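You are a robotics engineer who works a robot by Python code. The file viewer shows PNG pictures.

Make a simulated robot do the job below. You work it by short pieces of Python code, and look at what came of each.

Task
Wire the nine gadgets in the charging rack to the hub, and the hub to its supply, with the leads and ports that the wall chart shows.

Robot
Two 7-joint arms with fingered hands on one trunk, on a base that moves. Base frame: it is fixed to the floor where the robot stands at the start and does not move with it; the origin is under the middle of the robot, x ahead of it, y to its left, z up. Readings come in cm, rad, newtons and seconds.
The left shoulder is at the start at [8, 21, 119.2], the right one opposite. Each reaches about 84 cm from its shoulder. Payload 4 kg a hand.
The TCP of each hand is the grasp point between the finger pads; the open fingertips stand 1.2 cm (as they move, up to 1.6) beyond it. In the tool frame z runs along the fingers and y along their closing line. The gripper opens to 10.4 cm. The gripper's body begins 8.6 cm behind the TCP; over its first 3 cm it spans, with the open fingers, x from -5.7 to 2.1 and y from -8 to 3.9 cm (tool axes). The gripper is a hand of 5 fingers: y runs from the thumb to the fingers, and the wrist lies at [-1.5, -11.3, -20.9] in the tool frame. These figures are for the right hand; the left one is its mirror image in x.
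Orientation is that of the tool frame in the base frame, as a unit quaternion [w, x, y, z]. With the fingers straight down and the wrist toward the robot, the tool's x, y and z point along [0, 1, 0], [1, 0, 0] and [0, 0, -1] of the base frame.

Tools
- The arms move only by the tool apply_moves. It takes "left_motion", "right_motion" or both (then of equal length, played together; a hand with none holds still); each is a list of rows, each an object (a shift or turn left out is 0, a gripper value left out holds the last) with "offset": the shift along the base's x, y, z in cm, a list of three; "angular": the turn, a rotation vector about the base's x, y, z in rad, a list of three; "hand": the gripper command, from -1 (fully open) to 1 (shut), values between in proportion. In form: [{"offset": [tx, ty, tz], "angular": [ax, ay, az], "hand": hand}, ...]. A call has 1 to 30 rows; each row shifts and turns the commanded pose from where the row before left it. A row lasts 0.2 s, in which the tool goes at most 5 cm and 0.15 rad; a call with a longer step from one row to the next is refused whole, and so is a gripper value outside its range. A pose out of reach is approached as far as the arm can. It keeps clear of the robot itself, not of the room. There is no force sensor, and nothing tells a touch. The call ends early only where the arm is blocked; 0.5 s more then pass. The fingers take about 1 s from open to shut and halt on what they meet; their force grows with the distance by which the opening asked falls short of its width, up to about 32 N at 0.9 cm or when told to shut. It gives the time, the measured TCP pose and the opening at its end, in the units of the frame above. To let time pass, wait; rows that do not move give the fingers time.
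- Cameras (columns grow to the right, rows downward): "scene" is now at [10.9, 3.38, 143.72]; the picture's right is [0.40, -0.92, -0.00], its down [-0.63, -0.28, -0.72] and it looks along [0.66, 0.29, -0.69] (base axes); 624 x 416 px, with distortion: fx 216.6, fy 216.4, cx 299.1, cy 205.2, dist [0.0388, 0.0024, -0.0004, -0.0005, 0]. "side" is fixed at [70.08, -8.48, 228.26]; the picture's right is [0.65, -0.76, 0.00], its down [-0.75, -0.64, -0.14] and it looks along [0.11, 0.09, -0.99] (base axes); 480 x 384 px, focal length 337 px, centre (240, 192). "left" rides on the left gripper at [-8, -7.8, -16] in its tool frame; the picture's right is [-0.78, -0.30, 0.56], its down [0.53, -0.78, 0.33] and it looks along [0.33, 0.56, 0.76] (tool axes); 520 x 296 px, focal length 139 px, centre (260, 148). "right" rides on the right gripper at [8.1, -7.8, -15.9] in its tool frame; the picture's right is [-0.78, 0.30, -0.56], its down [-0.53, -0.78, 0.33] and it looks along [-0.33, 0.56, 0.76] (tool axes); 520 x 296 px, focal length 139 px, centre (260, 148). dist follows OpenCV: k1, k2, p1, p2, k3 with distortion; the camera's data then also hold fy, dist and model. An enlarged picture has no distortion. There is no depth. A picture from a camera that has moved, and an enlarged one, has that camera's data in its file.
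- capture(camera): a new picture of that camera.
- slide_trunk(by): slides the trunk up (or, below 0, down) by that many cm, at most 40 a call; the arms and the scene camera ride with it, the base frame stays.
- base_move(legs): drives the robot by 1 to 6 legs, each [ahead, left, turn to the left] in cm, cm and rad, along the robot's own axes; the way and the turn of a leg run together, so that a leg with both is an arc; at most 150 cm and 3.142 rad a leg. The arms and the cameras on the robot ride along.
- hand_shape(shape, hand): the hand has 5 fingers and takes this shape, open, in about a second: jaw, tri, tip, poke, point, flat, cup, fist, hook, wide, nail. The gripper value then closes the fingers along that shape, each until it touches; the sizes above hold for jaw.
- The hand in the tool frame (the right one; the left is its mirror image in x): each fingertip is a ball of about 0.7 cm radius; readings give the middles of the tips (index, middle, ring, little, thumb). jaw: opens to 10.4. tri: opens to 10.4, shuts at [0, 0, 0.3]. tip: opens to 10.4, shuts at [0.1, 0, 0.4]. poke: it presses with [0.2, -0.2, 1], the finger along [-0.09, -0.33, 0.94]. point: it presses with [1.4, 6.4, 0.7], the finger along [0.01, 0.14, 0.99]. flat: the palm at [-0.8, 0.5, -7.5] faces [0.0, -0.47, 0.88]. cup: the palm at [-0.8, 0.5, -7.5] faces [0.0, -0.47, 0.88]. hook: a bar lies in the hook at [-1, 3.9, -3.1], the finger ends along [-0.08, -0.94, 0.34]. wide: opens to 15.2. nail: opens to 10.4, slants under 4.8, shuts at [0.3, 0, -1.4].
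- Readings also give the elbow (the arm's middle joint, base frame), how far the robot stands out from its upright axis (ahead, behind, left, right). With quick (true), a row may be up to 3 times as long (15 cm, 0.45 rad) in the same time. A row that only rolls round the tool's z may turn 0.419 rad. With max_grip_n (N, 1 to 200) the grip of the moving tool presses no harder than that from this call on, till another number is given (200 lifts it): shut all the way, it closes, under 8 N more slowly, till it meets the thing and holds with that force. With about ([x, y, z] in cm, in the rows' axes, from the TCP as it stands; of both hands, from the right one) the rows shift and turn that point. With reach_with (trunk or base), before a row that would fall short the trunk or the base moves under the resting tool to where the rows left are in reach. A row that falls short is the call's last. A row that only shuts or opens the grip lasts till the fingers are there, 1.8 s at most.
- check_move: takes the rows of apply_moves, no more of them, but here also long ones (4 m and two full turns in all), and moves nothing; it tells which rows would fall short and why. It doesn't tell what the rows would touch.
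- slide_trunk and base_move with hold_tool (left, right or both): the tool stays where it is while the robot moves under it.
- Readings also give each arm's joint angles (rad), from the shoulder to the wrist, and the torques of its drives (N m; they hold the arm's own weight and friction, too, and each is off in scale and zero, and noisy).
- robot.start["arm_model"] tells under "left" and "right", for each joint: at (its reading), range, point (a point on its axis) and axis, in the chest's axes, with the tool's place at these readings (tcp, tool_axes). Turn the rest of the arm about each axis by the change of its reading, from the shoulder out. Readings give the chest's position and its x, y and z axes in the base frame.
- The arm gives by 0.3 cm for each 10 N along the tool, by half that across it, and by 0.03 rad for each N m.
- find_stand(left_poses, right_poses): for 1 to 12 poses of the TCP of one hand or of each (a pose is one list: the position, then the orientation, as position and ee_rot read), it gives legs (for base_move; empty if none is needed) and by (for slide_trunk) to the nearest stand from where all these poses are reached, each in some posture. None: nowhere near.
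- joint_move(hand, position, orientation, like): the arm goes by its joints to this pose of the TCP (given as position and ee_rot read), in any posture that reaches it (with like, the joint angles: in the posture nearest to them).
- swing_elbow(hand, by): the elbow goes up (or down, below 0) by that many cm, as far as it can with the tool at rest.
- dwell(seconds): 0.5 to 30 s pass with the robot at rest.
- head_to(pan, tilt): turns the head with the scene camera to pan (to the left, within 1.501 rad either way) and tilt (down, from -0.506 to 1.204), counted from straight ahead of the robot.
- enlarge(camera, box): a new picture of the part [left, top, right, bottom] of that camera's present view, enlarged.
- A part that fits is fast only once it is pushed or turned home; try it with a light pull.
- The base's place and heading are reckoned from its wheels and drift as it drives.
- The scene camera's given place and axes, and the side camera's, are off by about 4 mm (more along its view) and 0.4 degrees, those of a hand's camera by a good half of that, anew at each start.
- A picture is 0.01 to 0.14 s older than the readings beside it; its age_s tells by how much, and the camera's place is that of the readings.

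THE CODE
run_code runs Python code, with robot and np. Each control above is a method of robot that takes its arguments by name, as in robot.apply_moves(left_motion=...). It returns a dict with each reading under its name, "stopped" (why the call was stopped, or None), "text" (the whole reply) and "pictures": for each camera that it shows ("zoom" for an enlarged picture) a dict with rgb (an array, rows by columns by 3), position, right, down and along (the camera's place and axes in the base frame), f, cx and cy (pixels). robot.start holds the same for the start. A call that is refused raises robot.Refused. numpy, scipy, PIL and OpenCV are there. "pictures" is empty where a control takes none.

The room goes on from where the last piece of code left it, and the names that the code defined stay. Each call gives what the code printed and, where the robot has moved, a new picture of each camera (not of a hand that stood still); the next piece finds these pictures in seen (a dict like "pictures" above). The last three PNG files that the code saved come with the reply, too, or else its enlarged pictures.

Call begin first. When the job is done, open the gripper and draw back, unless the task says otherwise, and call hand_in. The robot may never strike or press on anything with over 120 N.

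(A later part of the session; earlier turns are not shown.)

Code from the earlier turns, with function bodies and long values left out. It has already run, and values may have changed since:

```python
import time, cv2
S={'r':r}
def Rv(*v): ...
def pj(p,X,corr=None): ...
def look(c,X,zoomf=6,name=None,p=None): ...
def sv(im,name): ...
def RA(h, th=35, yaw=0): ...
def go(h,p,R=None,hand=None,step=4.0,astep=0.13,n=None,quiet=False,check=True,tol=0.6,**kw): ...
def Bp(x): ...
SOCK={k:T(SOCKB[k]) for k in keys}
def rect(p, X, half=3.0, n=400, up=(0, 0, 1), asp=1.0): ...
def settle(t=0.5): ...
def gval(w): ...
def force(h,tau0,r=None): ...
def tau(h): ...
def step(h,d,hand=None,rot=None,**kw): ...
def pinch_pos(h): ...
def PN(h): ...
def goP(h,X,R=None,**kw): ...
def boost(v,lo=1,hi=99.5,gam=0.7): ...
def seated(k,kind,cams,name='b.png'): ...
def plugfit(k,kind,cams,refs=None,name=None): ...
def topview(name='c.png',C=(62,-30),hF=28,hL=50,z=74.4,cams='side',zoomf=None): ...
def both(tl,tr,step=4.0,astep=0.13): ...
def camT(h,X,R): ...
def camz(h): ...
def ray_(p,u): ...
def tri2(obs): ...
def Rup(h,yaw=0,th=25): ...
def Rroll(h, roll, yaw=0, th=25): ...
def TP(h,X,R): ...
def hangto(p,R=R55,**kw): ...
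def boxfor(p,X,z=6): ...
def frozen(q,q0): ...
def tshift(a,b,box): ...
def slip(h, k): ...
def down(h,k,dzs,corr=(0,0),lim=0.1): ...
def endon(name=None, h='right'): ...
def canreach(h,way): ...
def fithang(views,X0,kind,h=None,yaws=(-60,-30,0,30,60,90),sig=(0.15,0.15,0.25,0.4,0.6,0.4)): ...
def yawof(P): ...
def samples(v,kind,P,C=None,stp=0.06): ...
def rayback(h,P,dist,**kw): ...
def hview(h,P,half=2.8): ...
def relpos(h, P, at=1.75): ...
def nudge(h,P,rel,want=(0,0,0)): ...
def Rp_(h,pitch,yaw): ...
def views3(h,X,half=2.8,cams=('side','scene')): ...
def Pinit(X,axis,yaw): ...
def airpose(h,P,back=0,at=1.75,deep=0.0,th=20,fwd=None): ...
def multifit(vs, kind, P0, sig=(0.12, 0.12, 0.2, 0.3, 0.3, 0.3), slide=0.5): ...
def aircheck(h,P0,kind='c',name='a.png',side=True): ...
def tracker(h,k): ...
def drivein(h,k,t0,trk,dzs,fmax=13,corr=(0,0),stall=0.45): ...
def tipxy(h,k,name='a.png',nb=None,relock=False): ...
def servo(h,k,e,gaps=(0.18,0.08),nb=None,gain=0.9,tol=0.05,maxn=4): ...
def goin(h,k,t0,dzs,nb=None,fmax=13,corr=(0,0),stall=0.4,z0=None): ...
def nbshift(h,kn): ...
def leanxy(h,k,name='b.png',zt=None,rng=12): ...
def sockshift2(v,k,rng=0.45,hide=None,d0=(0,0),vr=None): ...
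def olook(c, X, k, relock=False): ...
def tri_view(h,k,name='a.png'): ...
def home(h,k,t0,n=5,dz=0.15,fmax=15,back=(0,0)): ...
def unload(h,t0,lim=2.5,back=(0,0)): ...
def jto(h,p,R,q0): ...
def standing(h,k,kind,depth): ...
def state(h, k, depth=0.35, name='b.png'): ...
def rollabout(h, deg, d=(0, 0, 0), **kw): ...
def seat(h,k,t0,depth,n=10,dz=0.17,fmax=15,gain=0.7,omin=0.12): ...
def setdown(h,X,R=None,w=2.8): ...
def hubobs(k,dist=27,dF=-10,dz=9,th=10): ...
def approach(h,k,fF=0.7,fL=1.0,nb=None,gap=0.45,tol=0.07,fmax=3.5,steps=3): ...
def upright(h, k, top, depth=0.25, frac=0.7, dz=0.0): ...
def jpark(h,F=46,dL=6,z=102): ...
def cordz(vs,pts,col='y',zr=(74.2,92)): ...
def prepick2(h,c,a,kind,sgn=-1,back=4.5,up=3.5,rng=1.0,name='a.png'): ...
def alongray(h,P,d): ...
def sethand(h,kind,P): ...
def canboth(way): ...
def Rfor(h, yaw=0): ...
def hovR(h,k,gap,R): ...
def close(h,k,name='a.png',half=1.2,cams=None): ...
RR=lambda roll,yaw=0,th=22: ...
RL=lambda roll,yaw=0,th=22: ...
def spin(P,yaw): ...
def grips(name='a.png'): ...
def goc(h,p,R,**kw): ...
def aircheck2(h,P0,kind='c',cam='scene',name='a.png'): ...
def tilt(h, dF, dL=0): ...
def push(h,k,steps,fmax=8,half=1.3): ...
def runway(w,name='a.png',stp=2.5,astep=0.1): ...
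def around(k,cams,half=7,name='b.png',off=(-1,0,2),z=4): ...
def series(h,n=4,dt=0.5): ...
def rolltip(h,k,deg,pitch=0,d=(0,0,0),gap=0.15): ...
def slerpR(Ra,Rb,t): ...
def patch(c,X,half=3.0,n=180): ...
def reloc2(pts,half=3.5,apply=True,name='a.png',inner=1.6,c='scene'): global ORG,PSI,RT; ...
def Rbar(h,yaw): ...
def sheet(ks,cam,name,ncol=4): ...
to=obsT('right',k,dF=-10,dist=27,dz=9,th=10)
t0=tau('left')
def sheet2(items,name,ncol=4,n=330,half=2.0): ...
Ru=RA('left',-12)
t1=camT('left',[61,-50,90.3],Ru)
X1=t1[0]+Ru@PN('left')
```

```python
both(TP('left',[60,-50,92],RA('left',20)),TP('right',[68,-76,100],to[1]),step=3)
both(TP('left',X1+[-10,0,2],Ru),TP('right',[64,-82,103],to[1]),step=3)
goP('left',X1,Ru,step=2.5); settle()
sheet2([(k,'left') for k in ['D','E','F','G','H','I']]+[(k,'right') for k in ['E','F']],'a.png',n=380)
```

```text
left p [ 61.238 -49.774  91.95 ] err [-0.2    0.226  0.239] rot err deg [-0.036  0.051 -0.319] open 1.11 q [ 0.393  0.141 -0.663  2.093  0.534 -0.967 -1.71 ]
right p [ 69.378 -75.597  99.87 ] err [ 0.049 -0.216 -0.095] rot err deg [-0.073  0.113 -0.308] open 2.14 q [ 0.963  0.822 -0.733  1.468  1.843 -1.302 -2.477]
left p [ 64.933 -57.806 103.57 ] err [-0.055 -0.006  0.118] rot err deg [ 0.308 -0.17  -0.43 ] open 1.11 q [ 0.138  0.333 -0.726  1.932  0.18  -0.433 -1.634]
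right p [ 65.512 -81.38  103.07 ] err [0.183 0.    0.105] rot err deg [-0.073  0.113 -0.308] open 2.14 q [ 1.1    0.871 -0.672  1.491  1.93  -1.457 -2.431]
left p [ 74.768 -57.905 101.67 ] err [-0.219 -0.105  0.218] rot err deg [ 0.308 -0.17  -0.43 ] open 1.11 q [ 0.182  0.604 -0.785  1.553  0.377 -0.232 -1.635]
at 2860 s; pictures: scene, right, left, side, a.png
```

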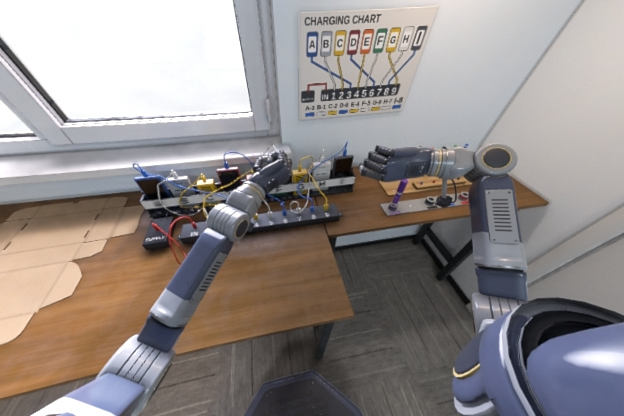

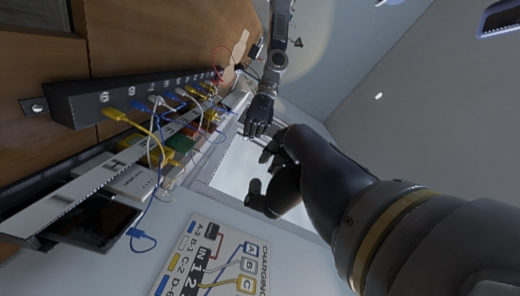

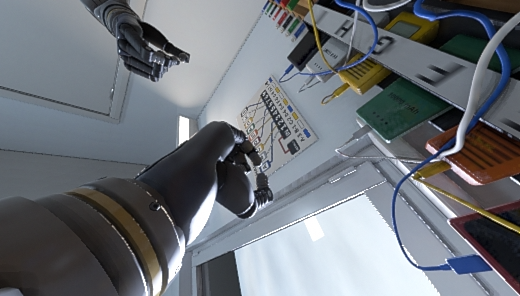

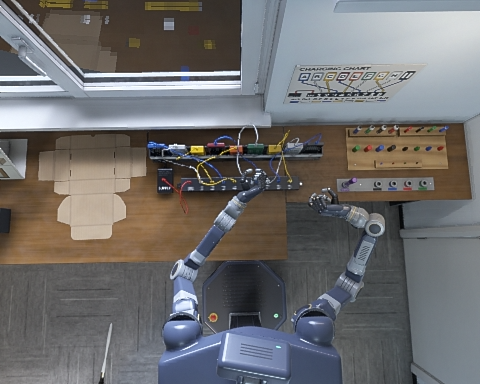

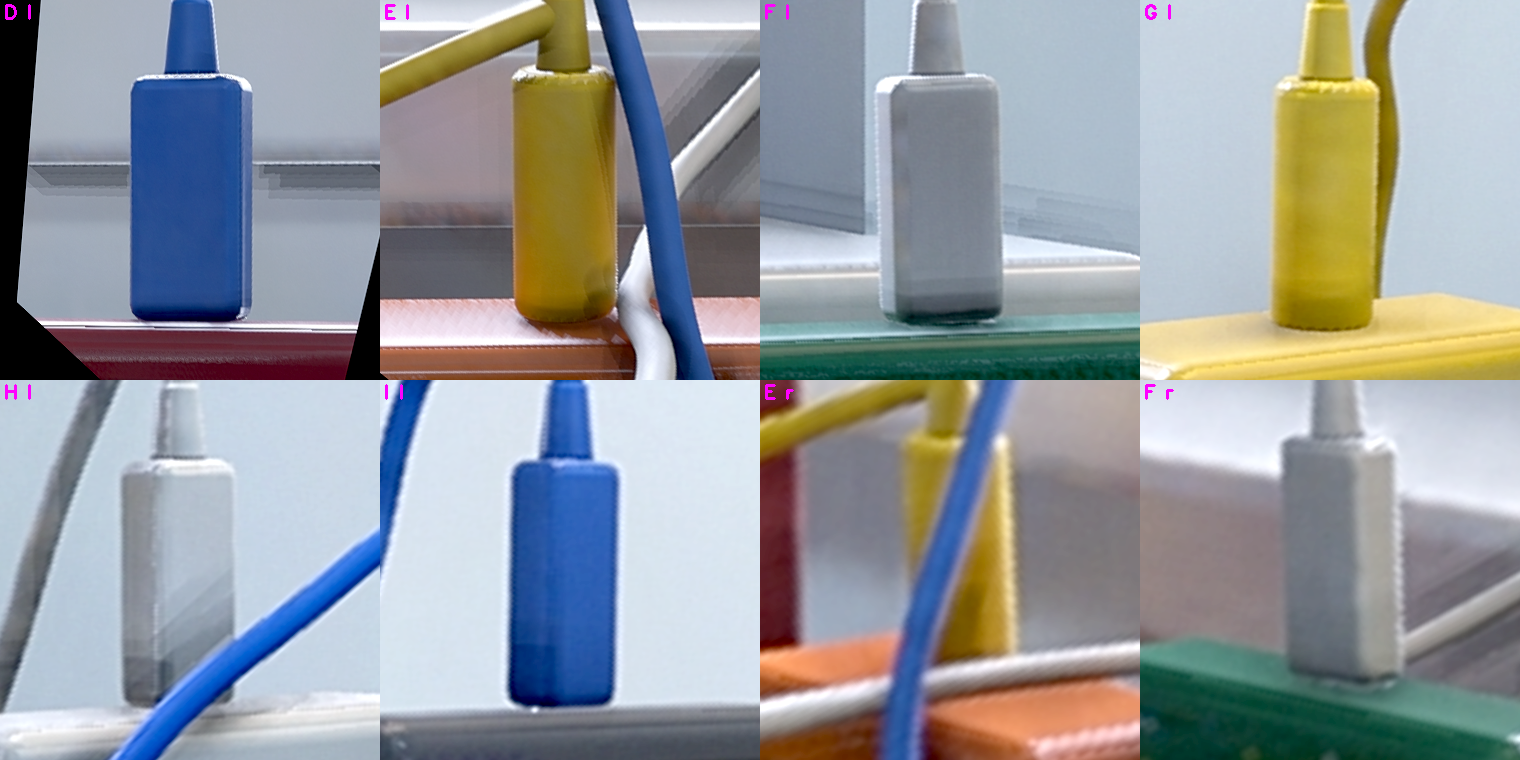

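```python
step('left',[2,-3,-1.9],n=3); settle(); print(camz('left'))
def foot(items,name,half=1.1,n=500):
    ims=[]
    for k,c in items:
        X=SOCK[k]+[0,0,0.3]; im=boost(rect(look(c,X,6),X,half,n,asp=1.0))['rgb'].copy(); im=cv2.resize(im,(n,n)); cv2.putText(im,k+' '+c[0],(4,18),0,0.6,(255,0,255),2); ims.append(im)
    sv(np.hstack(ims),name)
foot([('F','left'),('H','left'),('E','left')],'a.png')
```

```text
[ 63.162 -52.893  88.685]
at 2862 s; pictures: scene, left, side, a.png
```

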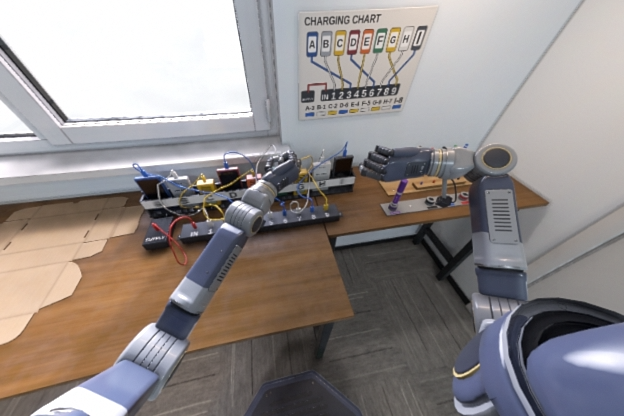

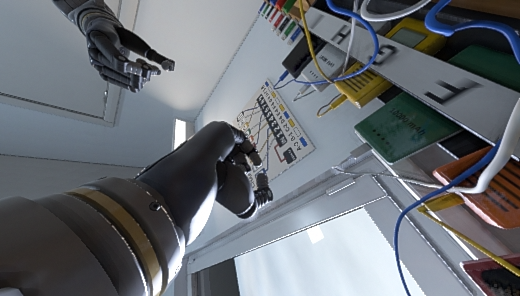

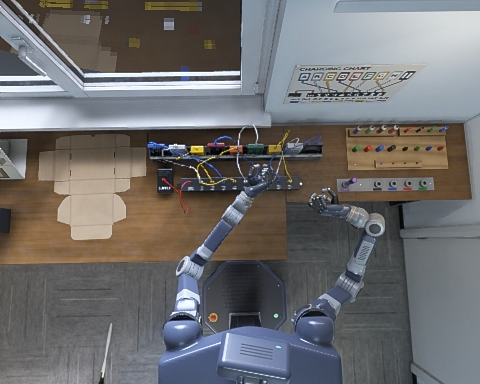

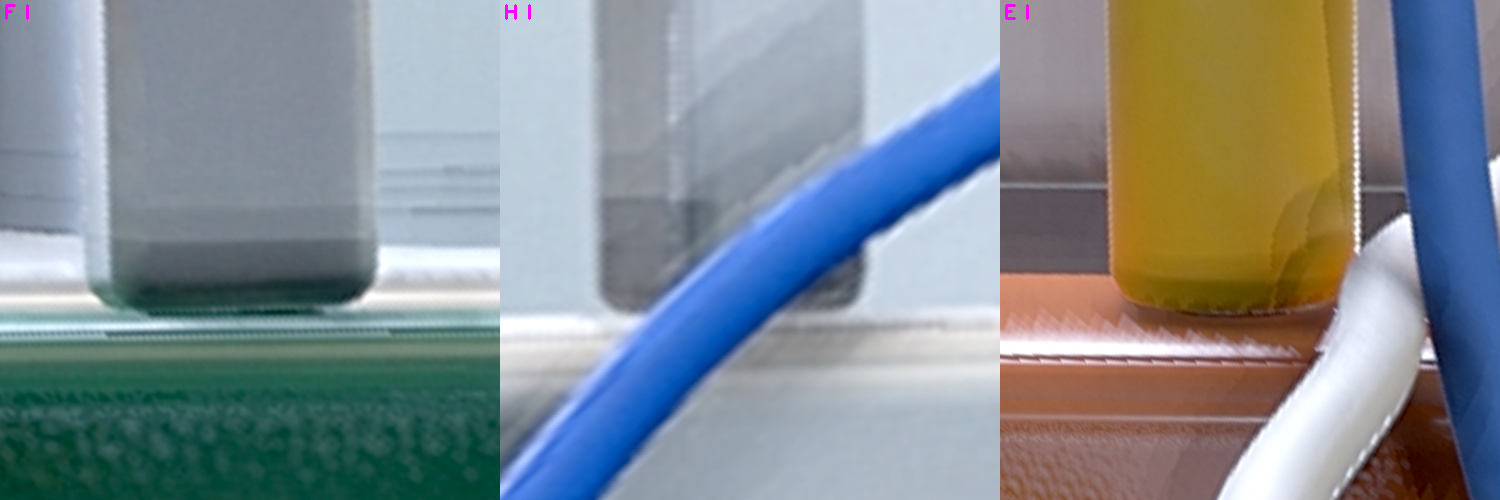

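```python
def lines(k,c,half=4.6,n=900,dz=-0.8):
    X=SOCK[k]+[0,0,dz]; v=boost(rect(look(c,X,4.5),X,half,n,asp=0.9)); im=v['rgb'].copy()
    for dl in (-0.6,0.6,-3.3,3.3):
        u=pj(v,np.array([SOCK[k]+[-0.3,dl,-4.5],SOCK[k]+[-0.3,dl,3.0]]))
        cv2.line(im,tuple(int(a*16) for a in u[0]),tuple(int(a*16) for a in u[1]),(255,0,255),1,cv2.LINE_AA,4)
    u=pj(v,np.array([SOCK[k]+[-0.7,-4,-0.1],SOCK[k]+[-0.7,4,-0.1]])); cv2.line(im,tuple(int(a*16) for a in u[0]),tuple(int(a*16) for a in u[1]),(255,0,255),1,cv2.LINE_AA,4)
    return im
sv(np.hstack([lines('F','left'),lines('E','left')]),'a.png')
```

```text
at 2862 s; pictures: a.png
```

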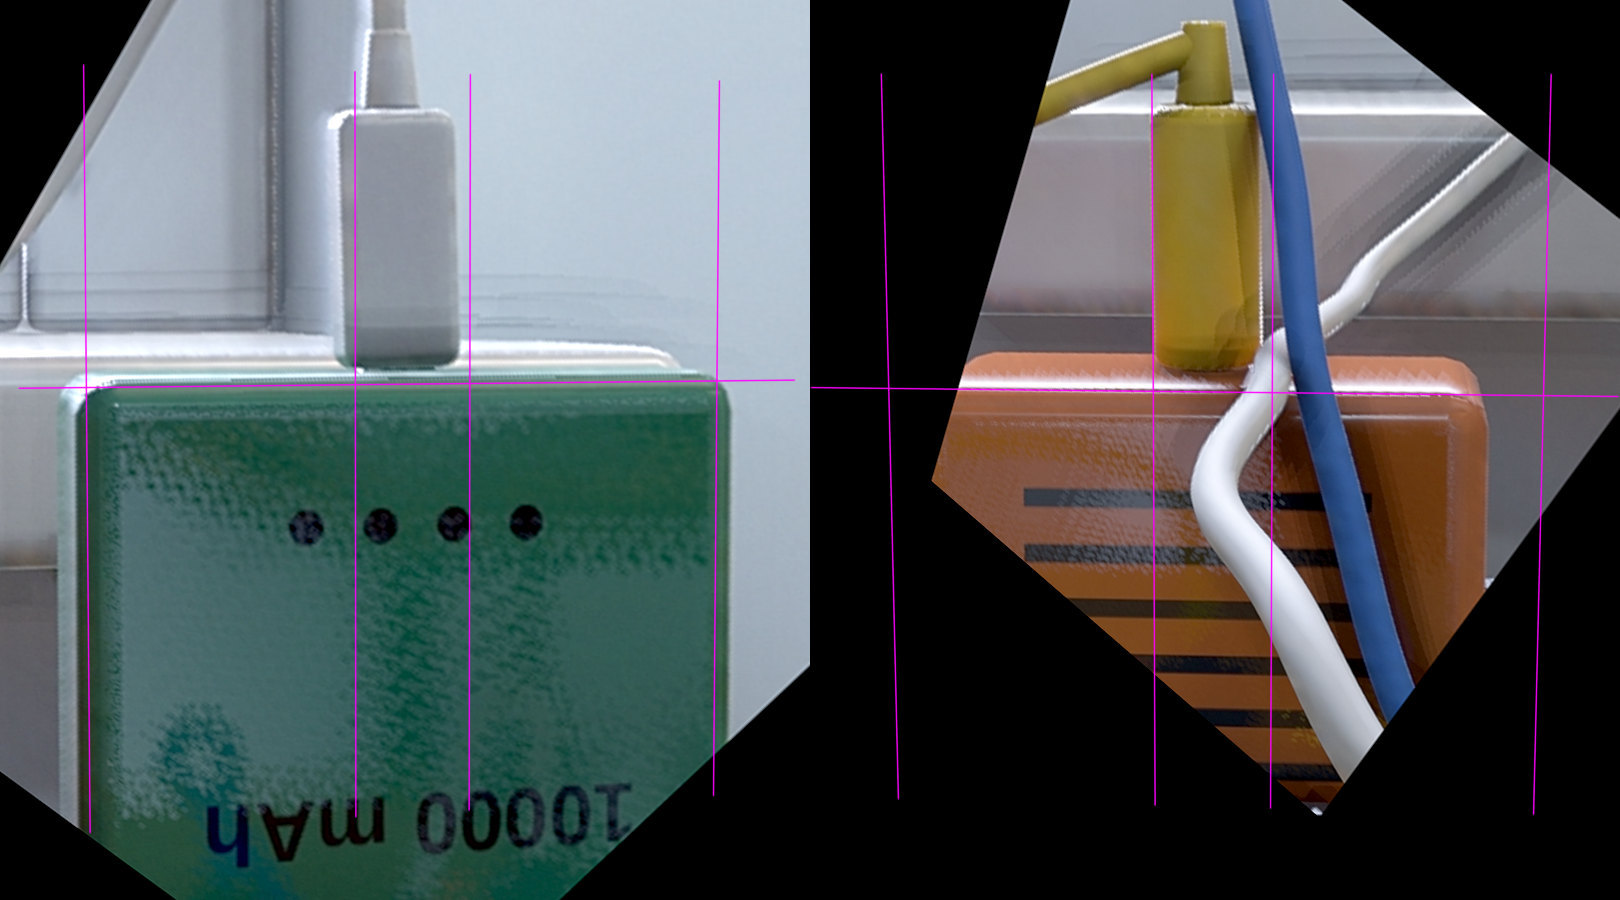

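```python
step('left',[-4,3,2.5],n=3)
t2=camT('left',[61,-35,90.5],Ru); t3=camT('left',[61,-19,90.5],Ru)
print(canreach('left',[(t2[0]+Ru@PN('left'),Ru),(t3[0]+Ru@PN('left'),Ru)]))
go('left',t2[0],Ru,step=3); settle()
sheet2([('C','left'),('D','left'),('E','left'),('F','left')],'a.png',n=380)
go('left',t3[0],Ru,step=3); settle()
sheet2([('A','left'),('B','left'),('C','left'),('S','left'),('IN','left'),('1','left'),('2','left'),('3','left')],'b.png',n=380)
```

```text
(True, 'every row is in reach\nleft fingertips at the last pose, as now bent (base frame): [[70.9, 29.7, 101.2], [67.2, 28.3, 101.6], [66.2, 27.8, 103.1], [65.4, 27.3, 1')
left p [ 75.046 -42.456 101.9  ] err [0.059 0.344 0.248] rot err deg [ 0.371 -0.022 -0.424] open 1.11 q [ 0.927  1.011 -1.497  1.646  0.902  0.065 -1.59 ]
left p [ 75.036 -26.8   101.82 ] err [ 0.049 -0.     0.168] rot err deg [ 0.371 -0.022 -0.424] open 1.11 q [ 1.175  1.466 -1.899  1.47   0.862  0.609 -1.105]
S left IndexError('index -1 is out of bounds for axis 0 with size 0')
IN left IndexError('index -1 is out of bounds for axis 0 with size 0')
1 left IndexError('index -1 is out of bounds for axis 0 with size 0')
2 left IndexError('index -1 is out of bounds for axis 0 with size 0')
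3 left IndexError('index -1 is out of bounds for axis 0 with size 0')
at 2868 s; pictures: scene, left, side, a.png, b.png
```

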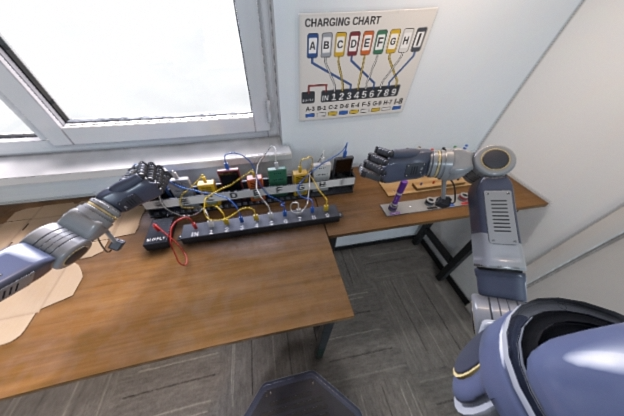

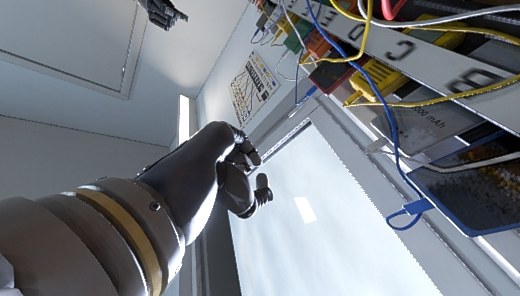

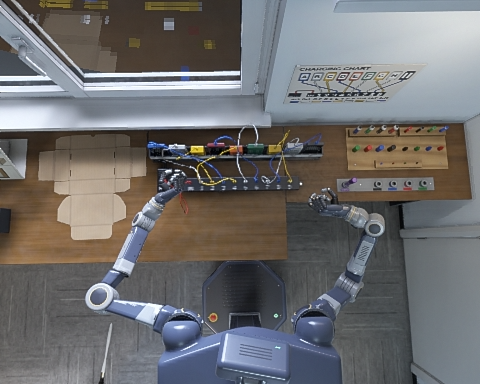

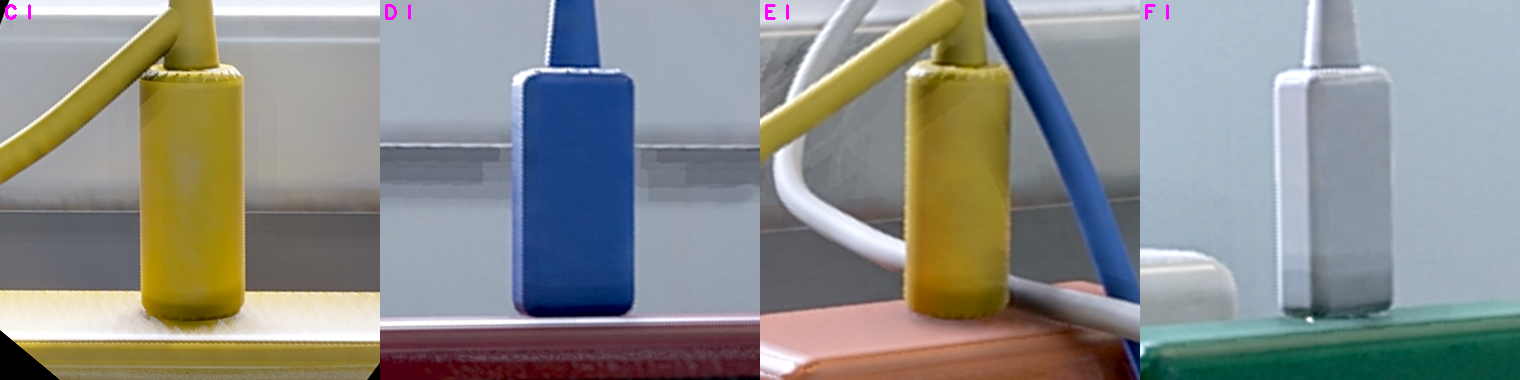

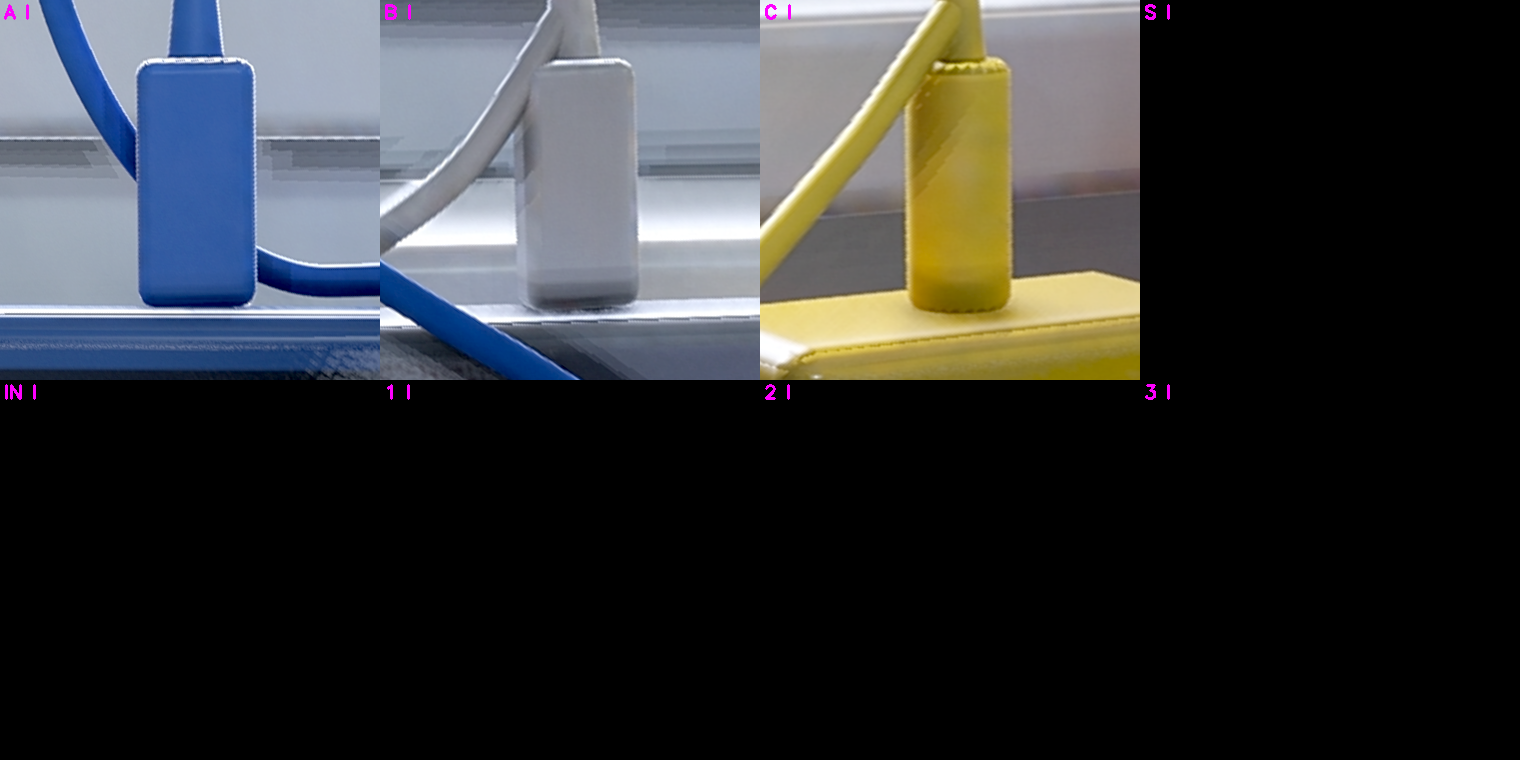

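```python
Rv_=RA('left',12)
t4=camT('left',[45,-17,85],Rv_); X4=t4[0]+Rv_@PN('left'); print(X4)
print(canreach('left',[(X4+[2,0,10],RA('left',0)),(X4,Rv_)]))
goP('left',X4+[2,0,10],RA('left',0),step=3); goP('left',X4,Rv_,step=3); settle()
sheet2([('S','left'),('IN','left'),('1','left'),('4','left')],'a.png',n=380)
```

```text
[ 60.85  -24.8    89.585]
(True, 'every row is in reach\nleft fingertips at the last pose, as now bent (base frame): [[60.5, 21.9, 89.6], [57.1, 20.9, 91.4], [56.6, 20.9, 93.2], [56.2, 20.7, 94.5')
left p [ 64.25  -24.805  99.77 ] err [-0.05  -0.005 -0.035] rot err deg [-0.118  0.137 -0.125] open 1.11 q [ 1.496  1.676 -2.025  1.841  0.897  0.564 -0.99 ]
left p [ 62.363 -24.667  89.67 ] err [0.049 0.133 0.171] rot err deg [ 0.171  0.162 -0.042] open 1.11 q [ 1.45   1.593 -2.218  1.777  0.831  0.546 -0.956]
at 2871 s; pictures: scene, left, side, a.png
```

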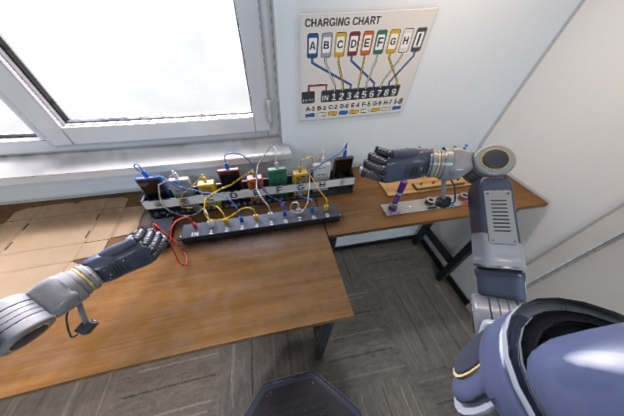

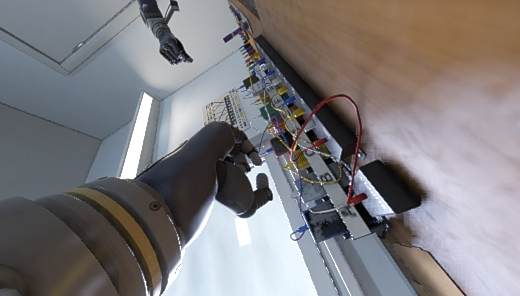

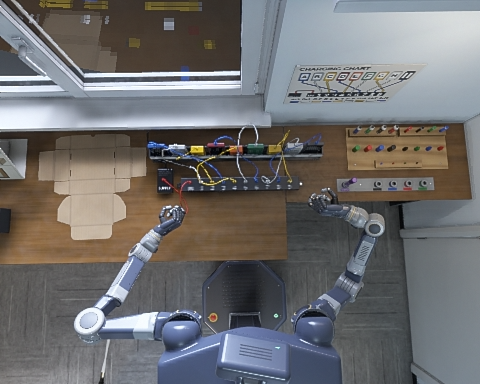

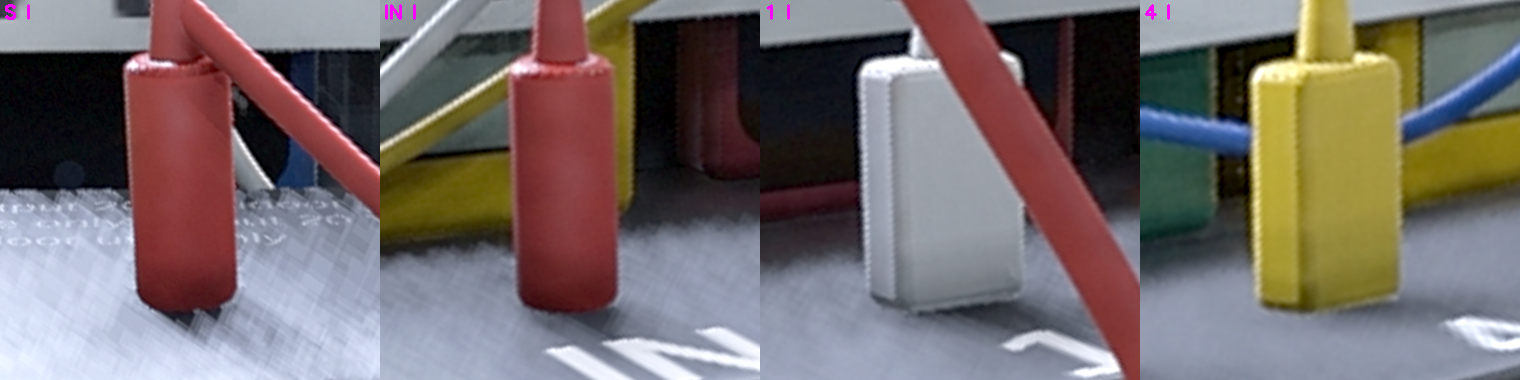

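```python
for k in ['S','IN']:
    P=plugfit(k,'o',('left','scene','side'),name='a.png' if k=='S' else 'b.png'); print(k,'top lean F,L deg',np.degrees(-P[1][:2,2]).round(1))
foot([('S','left'),('S','scene'),('IN','left')],'c.png',half=1.3)
```

```text
shoulder - socket [0.168 0.007 0.031] [(170, 0.81), (140, 0.91), (83, 0.98)]
S top lean F,L deg [-3.   2.7]
shoulder - socket [0.045 0.002 0.021] [(172, 0.88), (135, 0.9), (77, 0.99)]
IN top lean F,L deg [0.1 1.9]
at 2871 s; pictures: a.png, b.png, c.png
```

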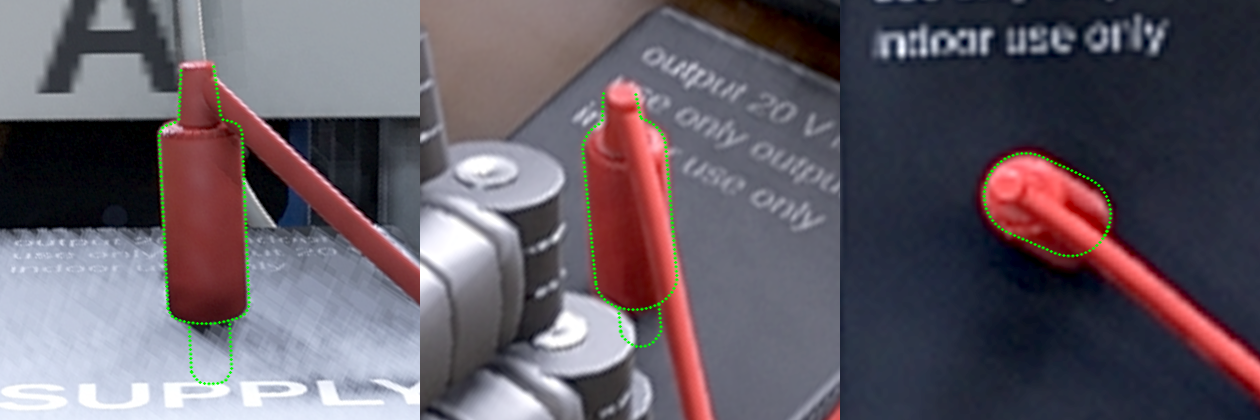

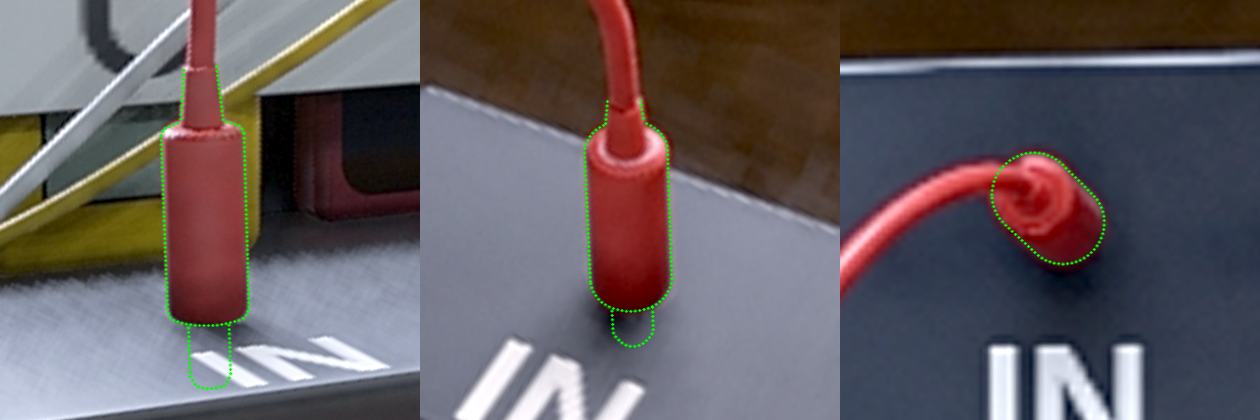

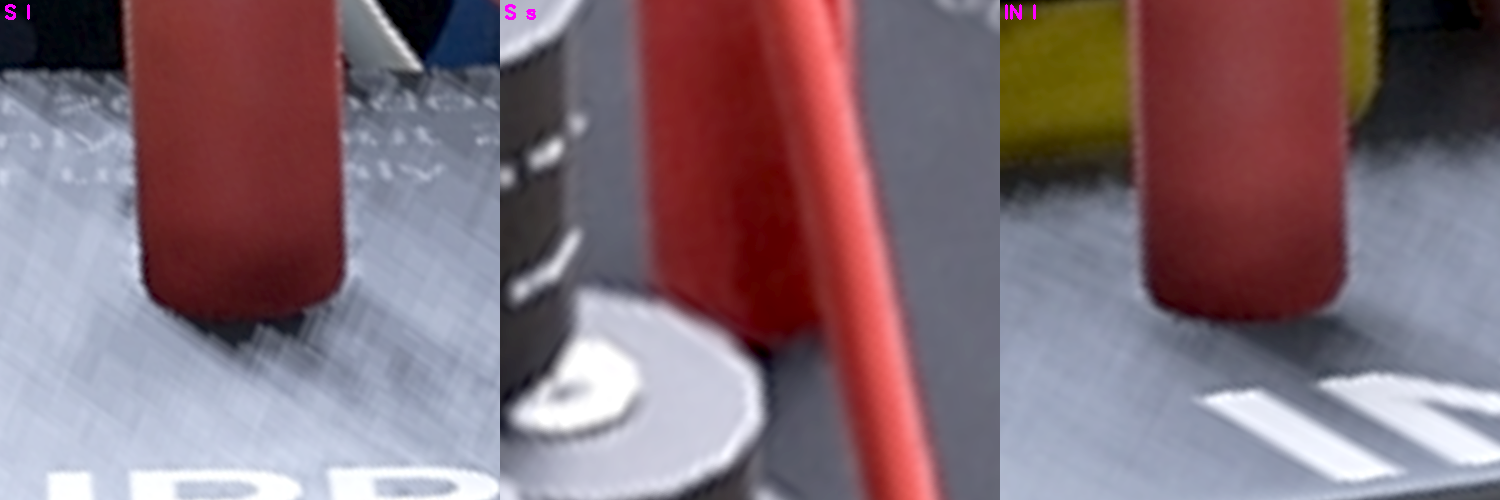

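```python
k='S'; RS=RA('left',25)
XS=SOCK['S']+[0.12,0.1,2.05]
print(canreach('left',[(XS+[-6,0,11],RS),(XS+[0,0,5],RS),(XS,RS)]))
Ro_=Rv(0,0,30)@RA('right',12)
tob=camT('right',[57,-54,86],Ro_); Xob=tob[0]+Ro_@PN('right'); print(Xob)
print(canreach('right',[(Xob+[-3,-12,8],Ro_),(Xob,Ro_)]))
topview(name='a.png',C=(70,-26),hF=16,hL=18,z=78)
```

```text
(True, 'every row is in reach\nleft fingertips at the last pose, as now bent (base frame): [[65.3, 36.4, 79.3], [62.2, 35.7, 81.8], [62.1, 36.0, 83.6], [61.8, 36.0, 84.9')
[ 66.759 -39.359  90.703]
(True, 'every row is in reach\nright fingertips at the last pose, as now bent (base frame): [[72.5, 17.4, 90.8], [73.9, 13.9, 92.4], [74.0, 13.4, 94.3], [74.0, 12.9, 95.')
at 2871 s; pictures: scene, side, a.png
```

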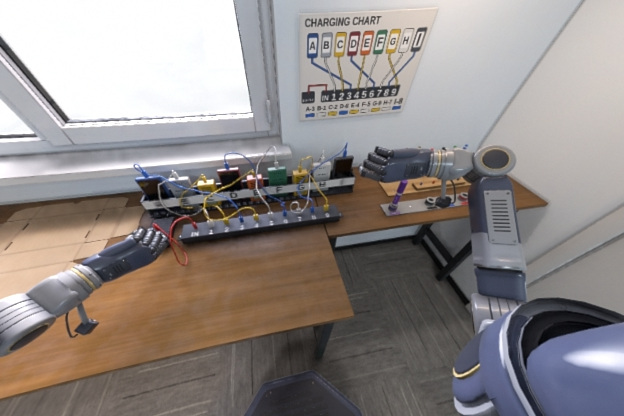

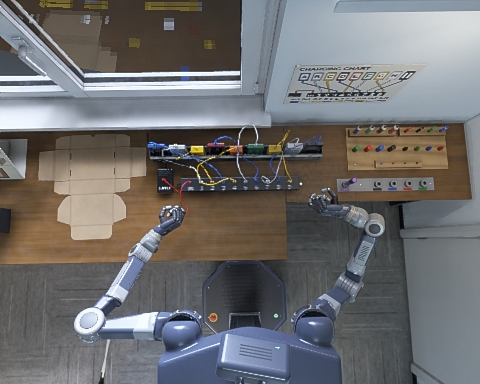

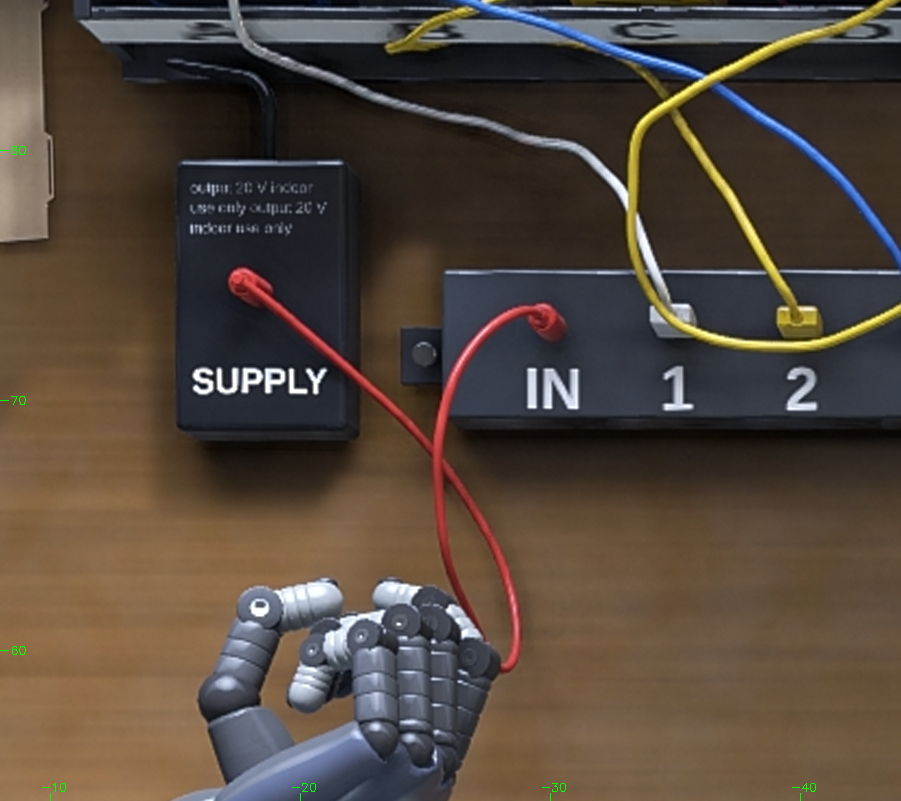

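```python
both(TP('left',XS+[-8,0,11],RS),TP('right',Xob+[-5,-16,9],Ro_),step=3)
step('left',[0,0,0],hand=gval(2.0))
both(TP('left',XS+[0,0,3.4],RS),TP('right',Xob+[0,-2,1],Ro_),step=2.5); settle()
print((pinch_pos('left')-SOCK['S']).round(2),S['r']['left_opening'])
around('S',('left','right','side'),half=5,name='b.png',off=(0,0,3),z=5)
P=plugfit('S','o',('left','right'),name='a.png'); print('top lean F,L deg',np.degrees(-P[1][:2,2]).round(1))
```

```text
left p [ 67.871 -17.93   90.01 ] err [-0.054  0.18   0.141] rot err deg [-0.244 -0.002 -0.041] open 1.11 q [ 1.377  1.562 -1.96   1.445 -0.002  0.604  0.08 ]
right p [ 63.13  -54.699  99.6  ] err [ 0.103 -0.072 -0.017] rot err deg [ 0.069 -0.26  -0.255] open 2.14 q [ 0.723  0.688 -0.958  1.85   1.457 -0.965 -2.075]
left p [ 75.931 -18.033  82.38 ] err [0.007 0.077 0.111] rot err deg [-0.271 -0.134 -0.361] open 2.02 q [ 1.082  1.342 -1.937  0.995 -0.026  0.702  0.005]
right p [ 68.168 -40.73   91.82 ] err [ 0.14  -0.104  0.203] rot err deg [-0.031 -0.337 -0.356] open 2.14 q [ 0.271  0.726 -0.993  1.45   1.367 -0.585 -2.176]
[0.23 0.47 5.41] 2.02
shoulder - socket [0.126 0.064 0.002] [(174, 0.79), (173, 0.84)]
top lean F,L deg [0.3 2.4]
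at 2879 s; pictures: scene, right, left, side, b.png, a.png
```

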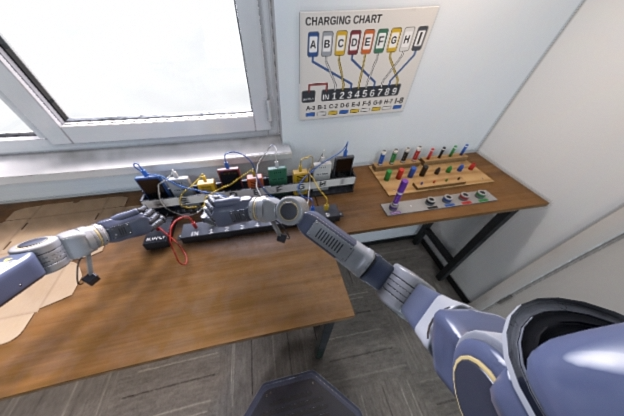

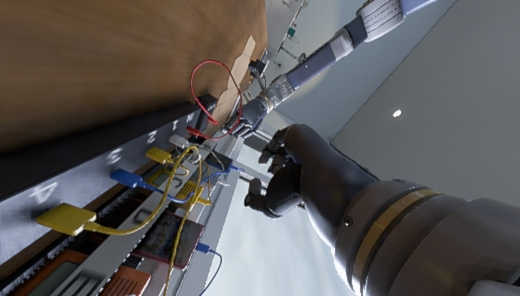

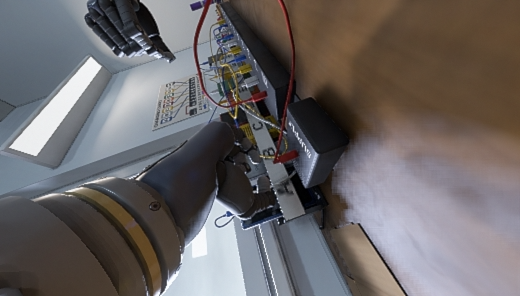

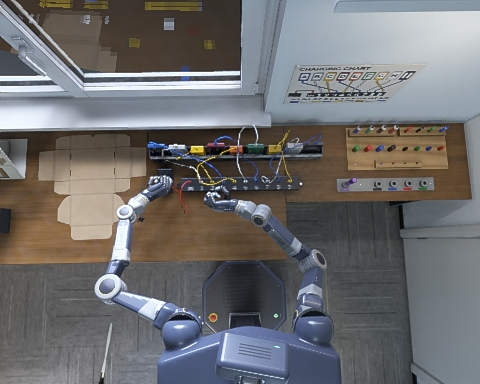

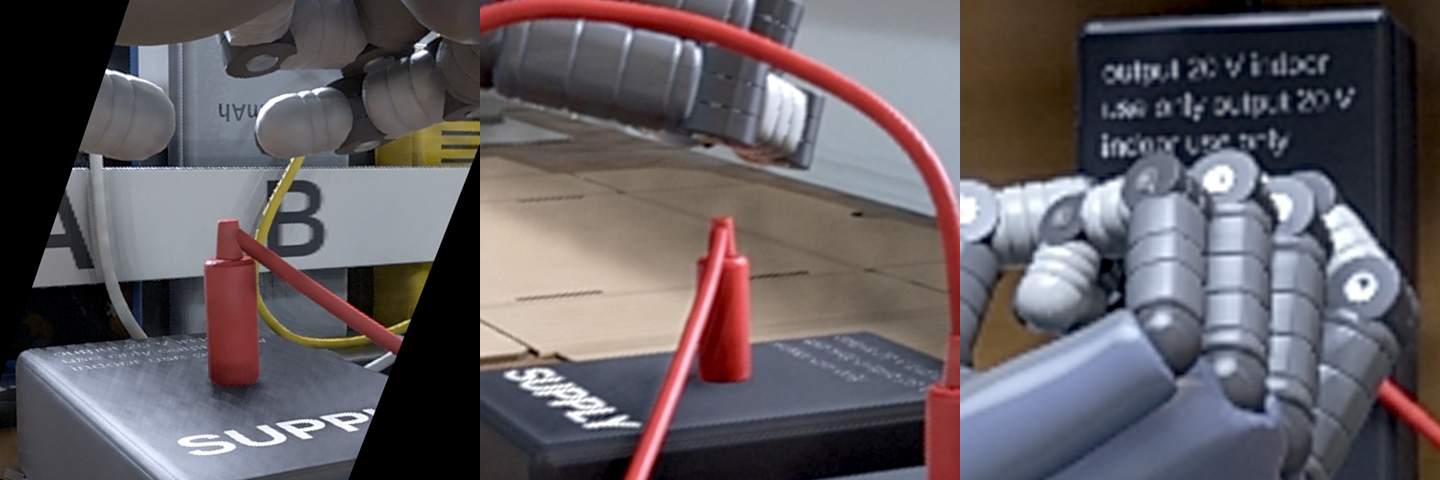

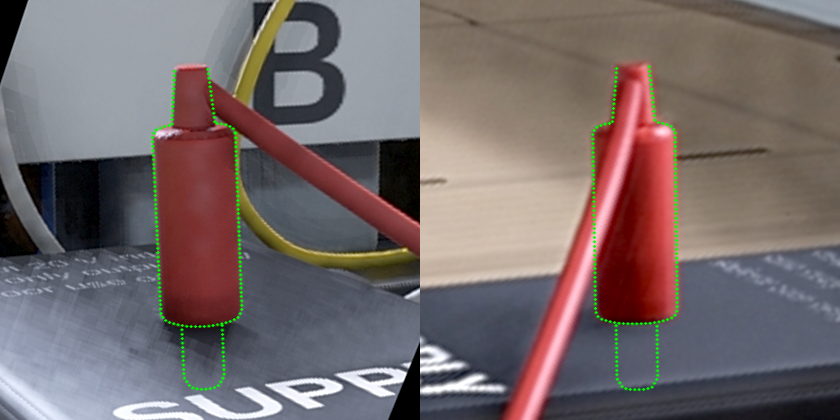

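```python
step('left',[0.02,-0.33,-1.2],n=2); t0=tau('left')
for i in range(3):
    step('left',[0,0,-0.7]); f=force('left',t0); print(f.round(1),(pinch_pos('left')-SOCK['S']).round(2))
    if f[2]>4: break
settle()
around('S',('left','right','side'),half=3.5,name='b.png',off=(0,0,1.8),z=6)
```

```text
[ 1.1 -0.6 -1.1] [ 0.06 -0.27  3.79]
[ 1.1 -0.2 -0.8] [ 0.23 -0.06  2.92]
[ 1.6 -0.3 -0.8] [ 0.21 -0.06  2.24]
at 2882 s; pictures: scene, left, side, b.png
```

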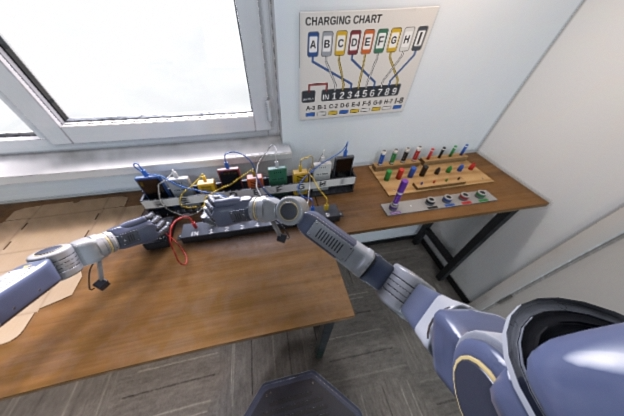

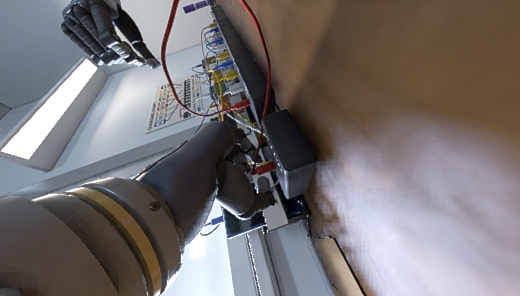

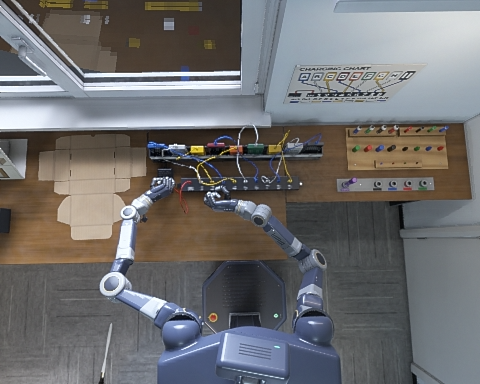

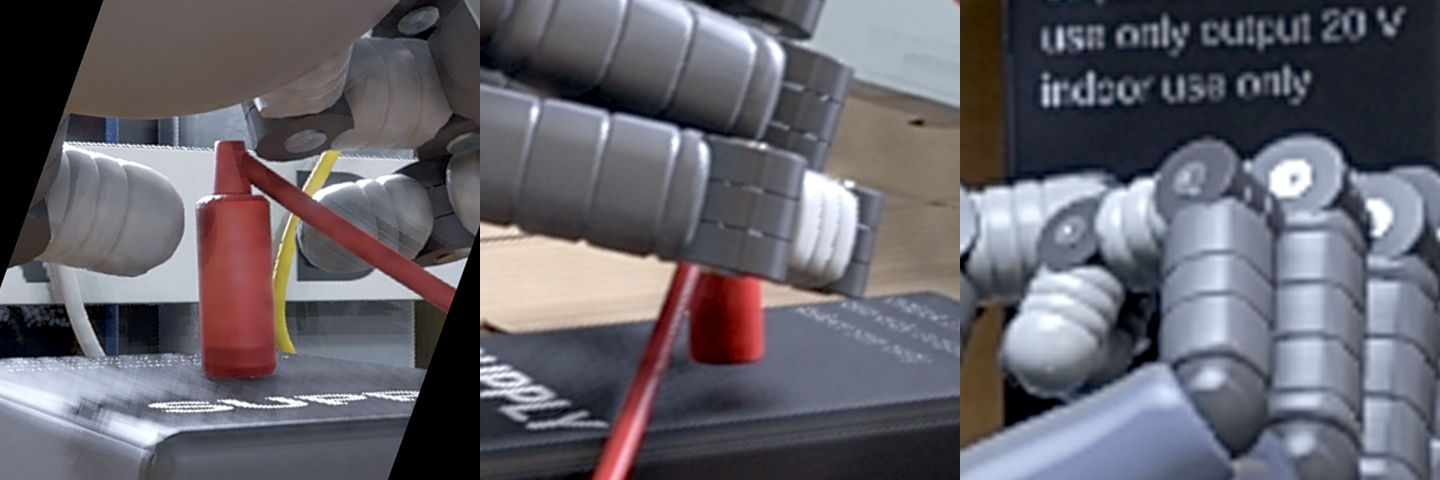

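```python
step('left',[-0.03,0.12,-0.3]); settle(); t0=tau('left')
robot.apply_moves(left_motion=[{'hand':gval(2.0)}],max_grip_n=16)
step('left',[0,0,0],hand=1); settle(); print(force('left',t0).round(1),(pinch_pos('left')-SOCK['S']).round(2),S['r']['left_opening'])
def snap(k,half=2.0):
    X=SOCK[k]+[0,0,1.2]; return np.vstack([boost(rect(look(c,X,6),X,half,340,asp=1.0))['rgb'] for c in ('left','right')])
ims=[snap('S')]
for d in [0.1,0.1,0.1]:
    step('left',[0,0,d]); f=force('left',t0); print(f.round(1),(pinch_pos('left')-SOCK['S']).round(2),S['r']['left_opening']); ims.append(snap('S'))
    if f[2]<-3: break
sv(np.hstack(ims),'a.png')
```

```text
[-0.8 -1.1  0.4] [0.03 0.17 1.92] 0.51
[-0.1 -1.1 -1.4] [0.03 0.17 1.94] 0.51
[-0.4 -1.9 -2.2] [0.05 0.22 1.95] 0.51
[ 0.2 -1.4 -4.6] [-0.02  0.07  1.95] 0.53
at 2887 s; pictures: scene, left, side, a.png
```

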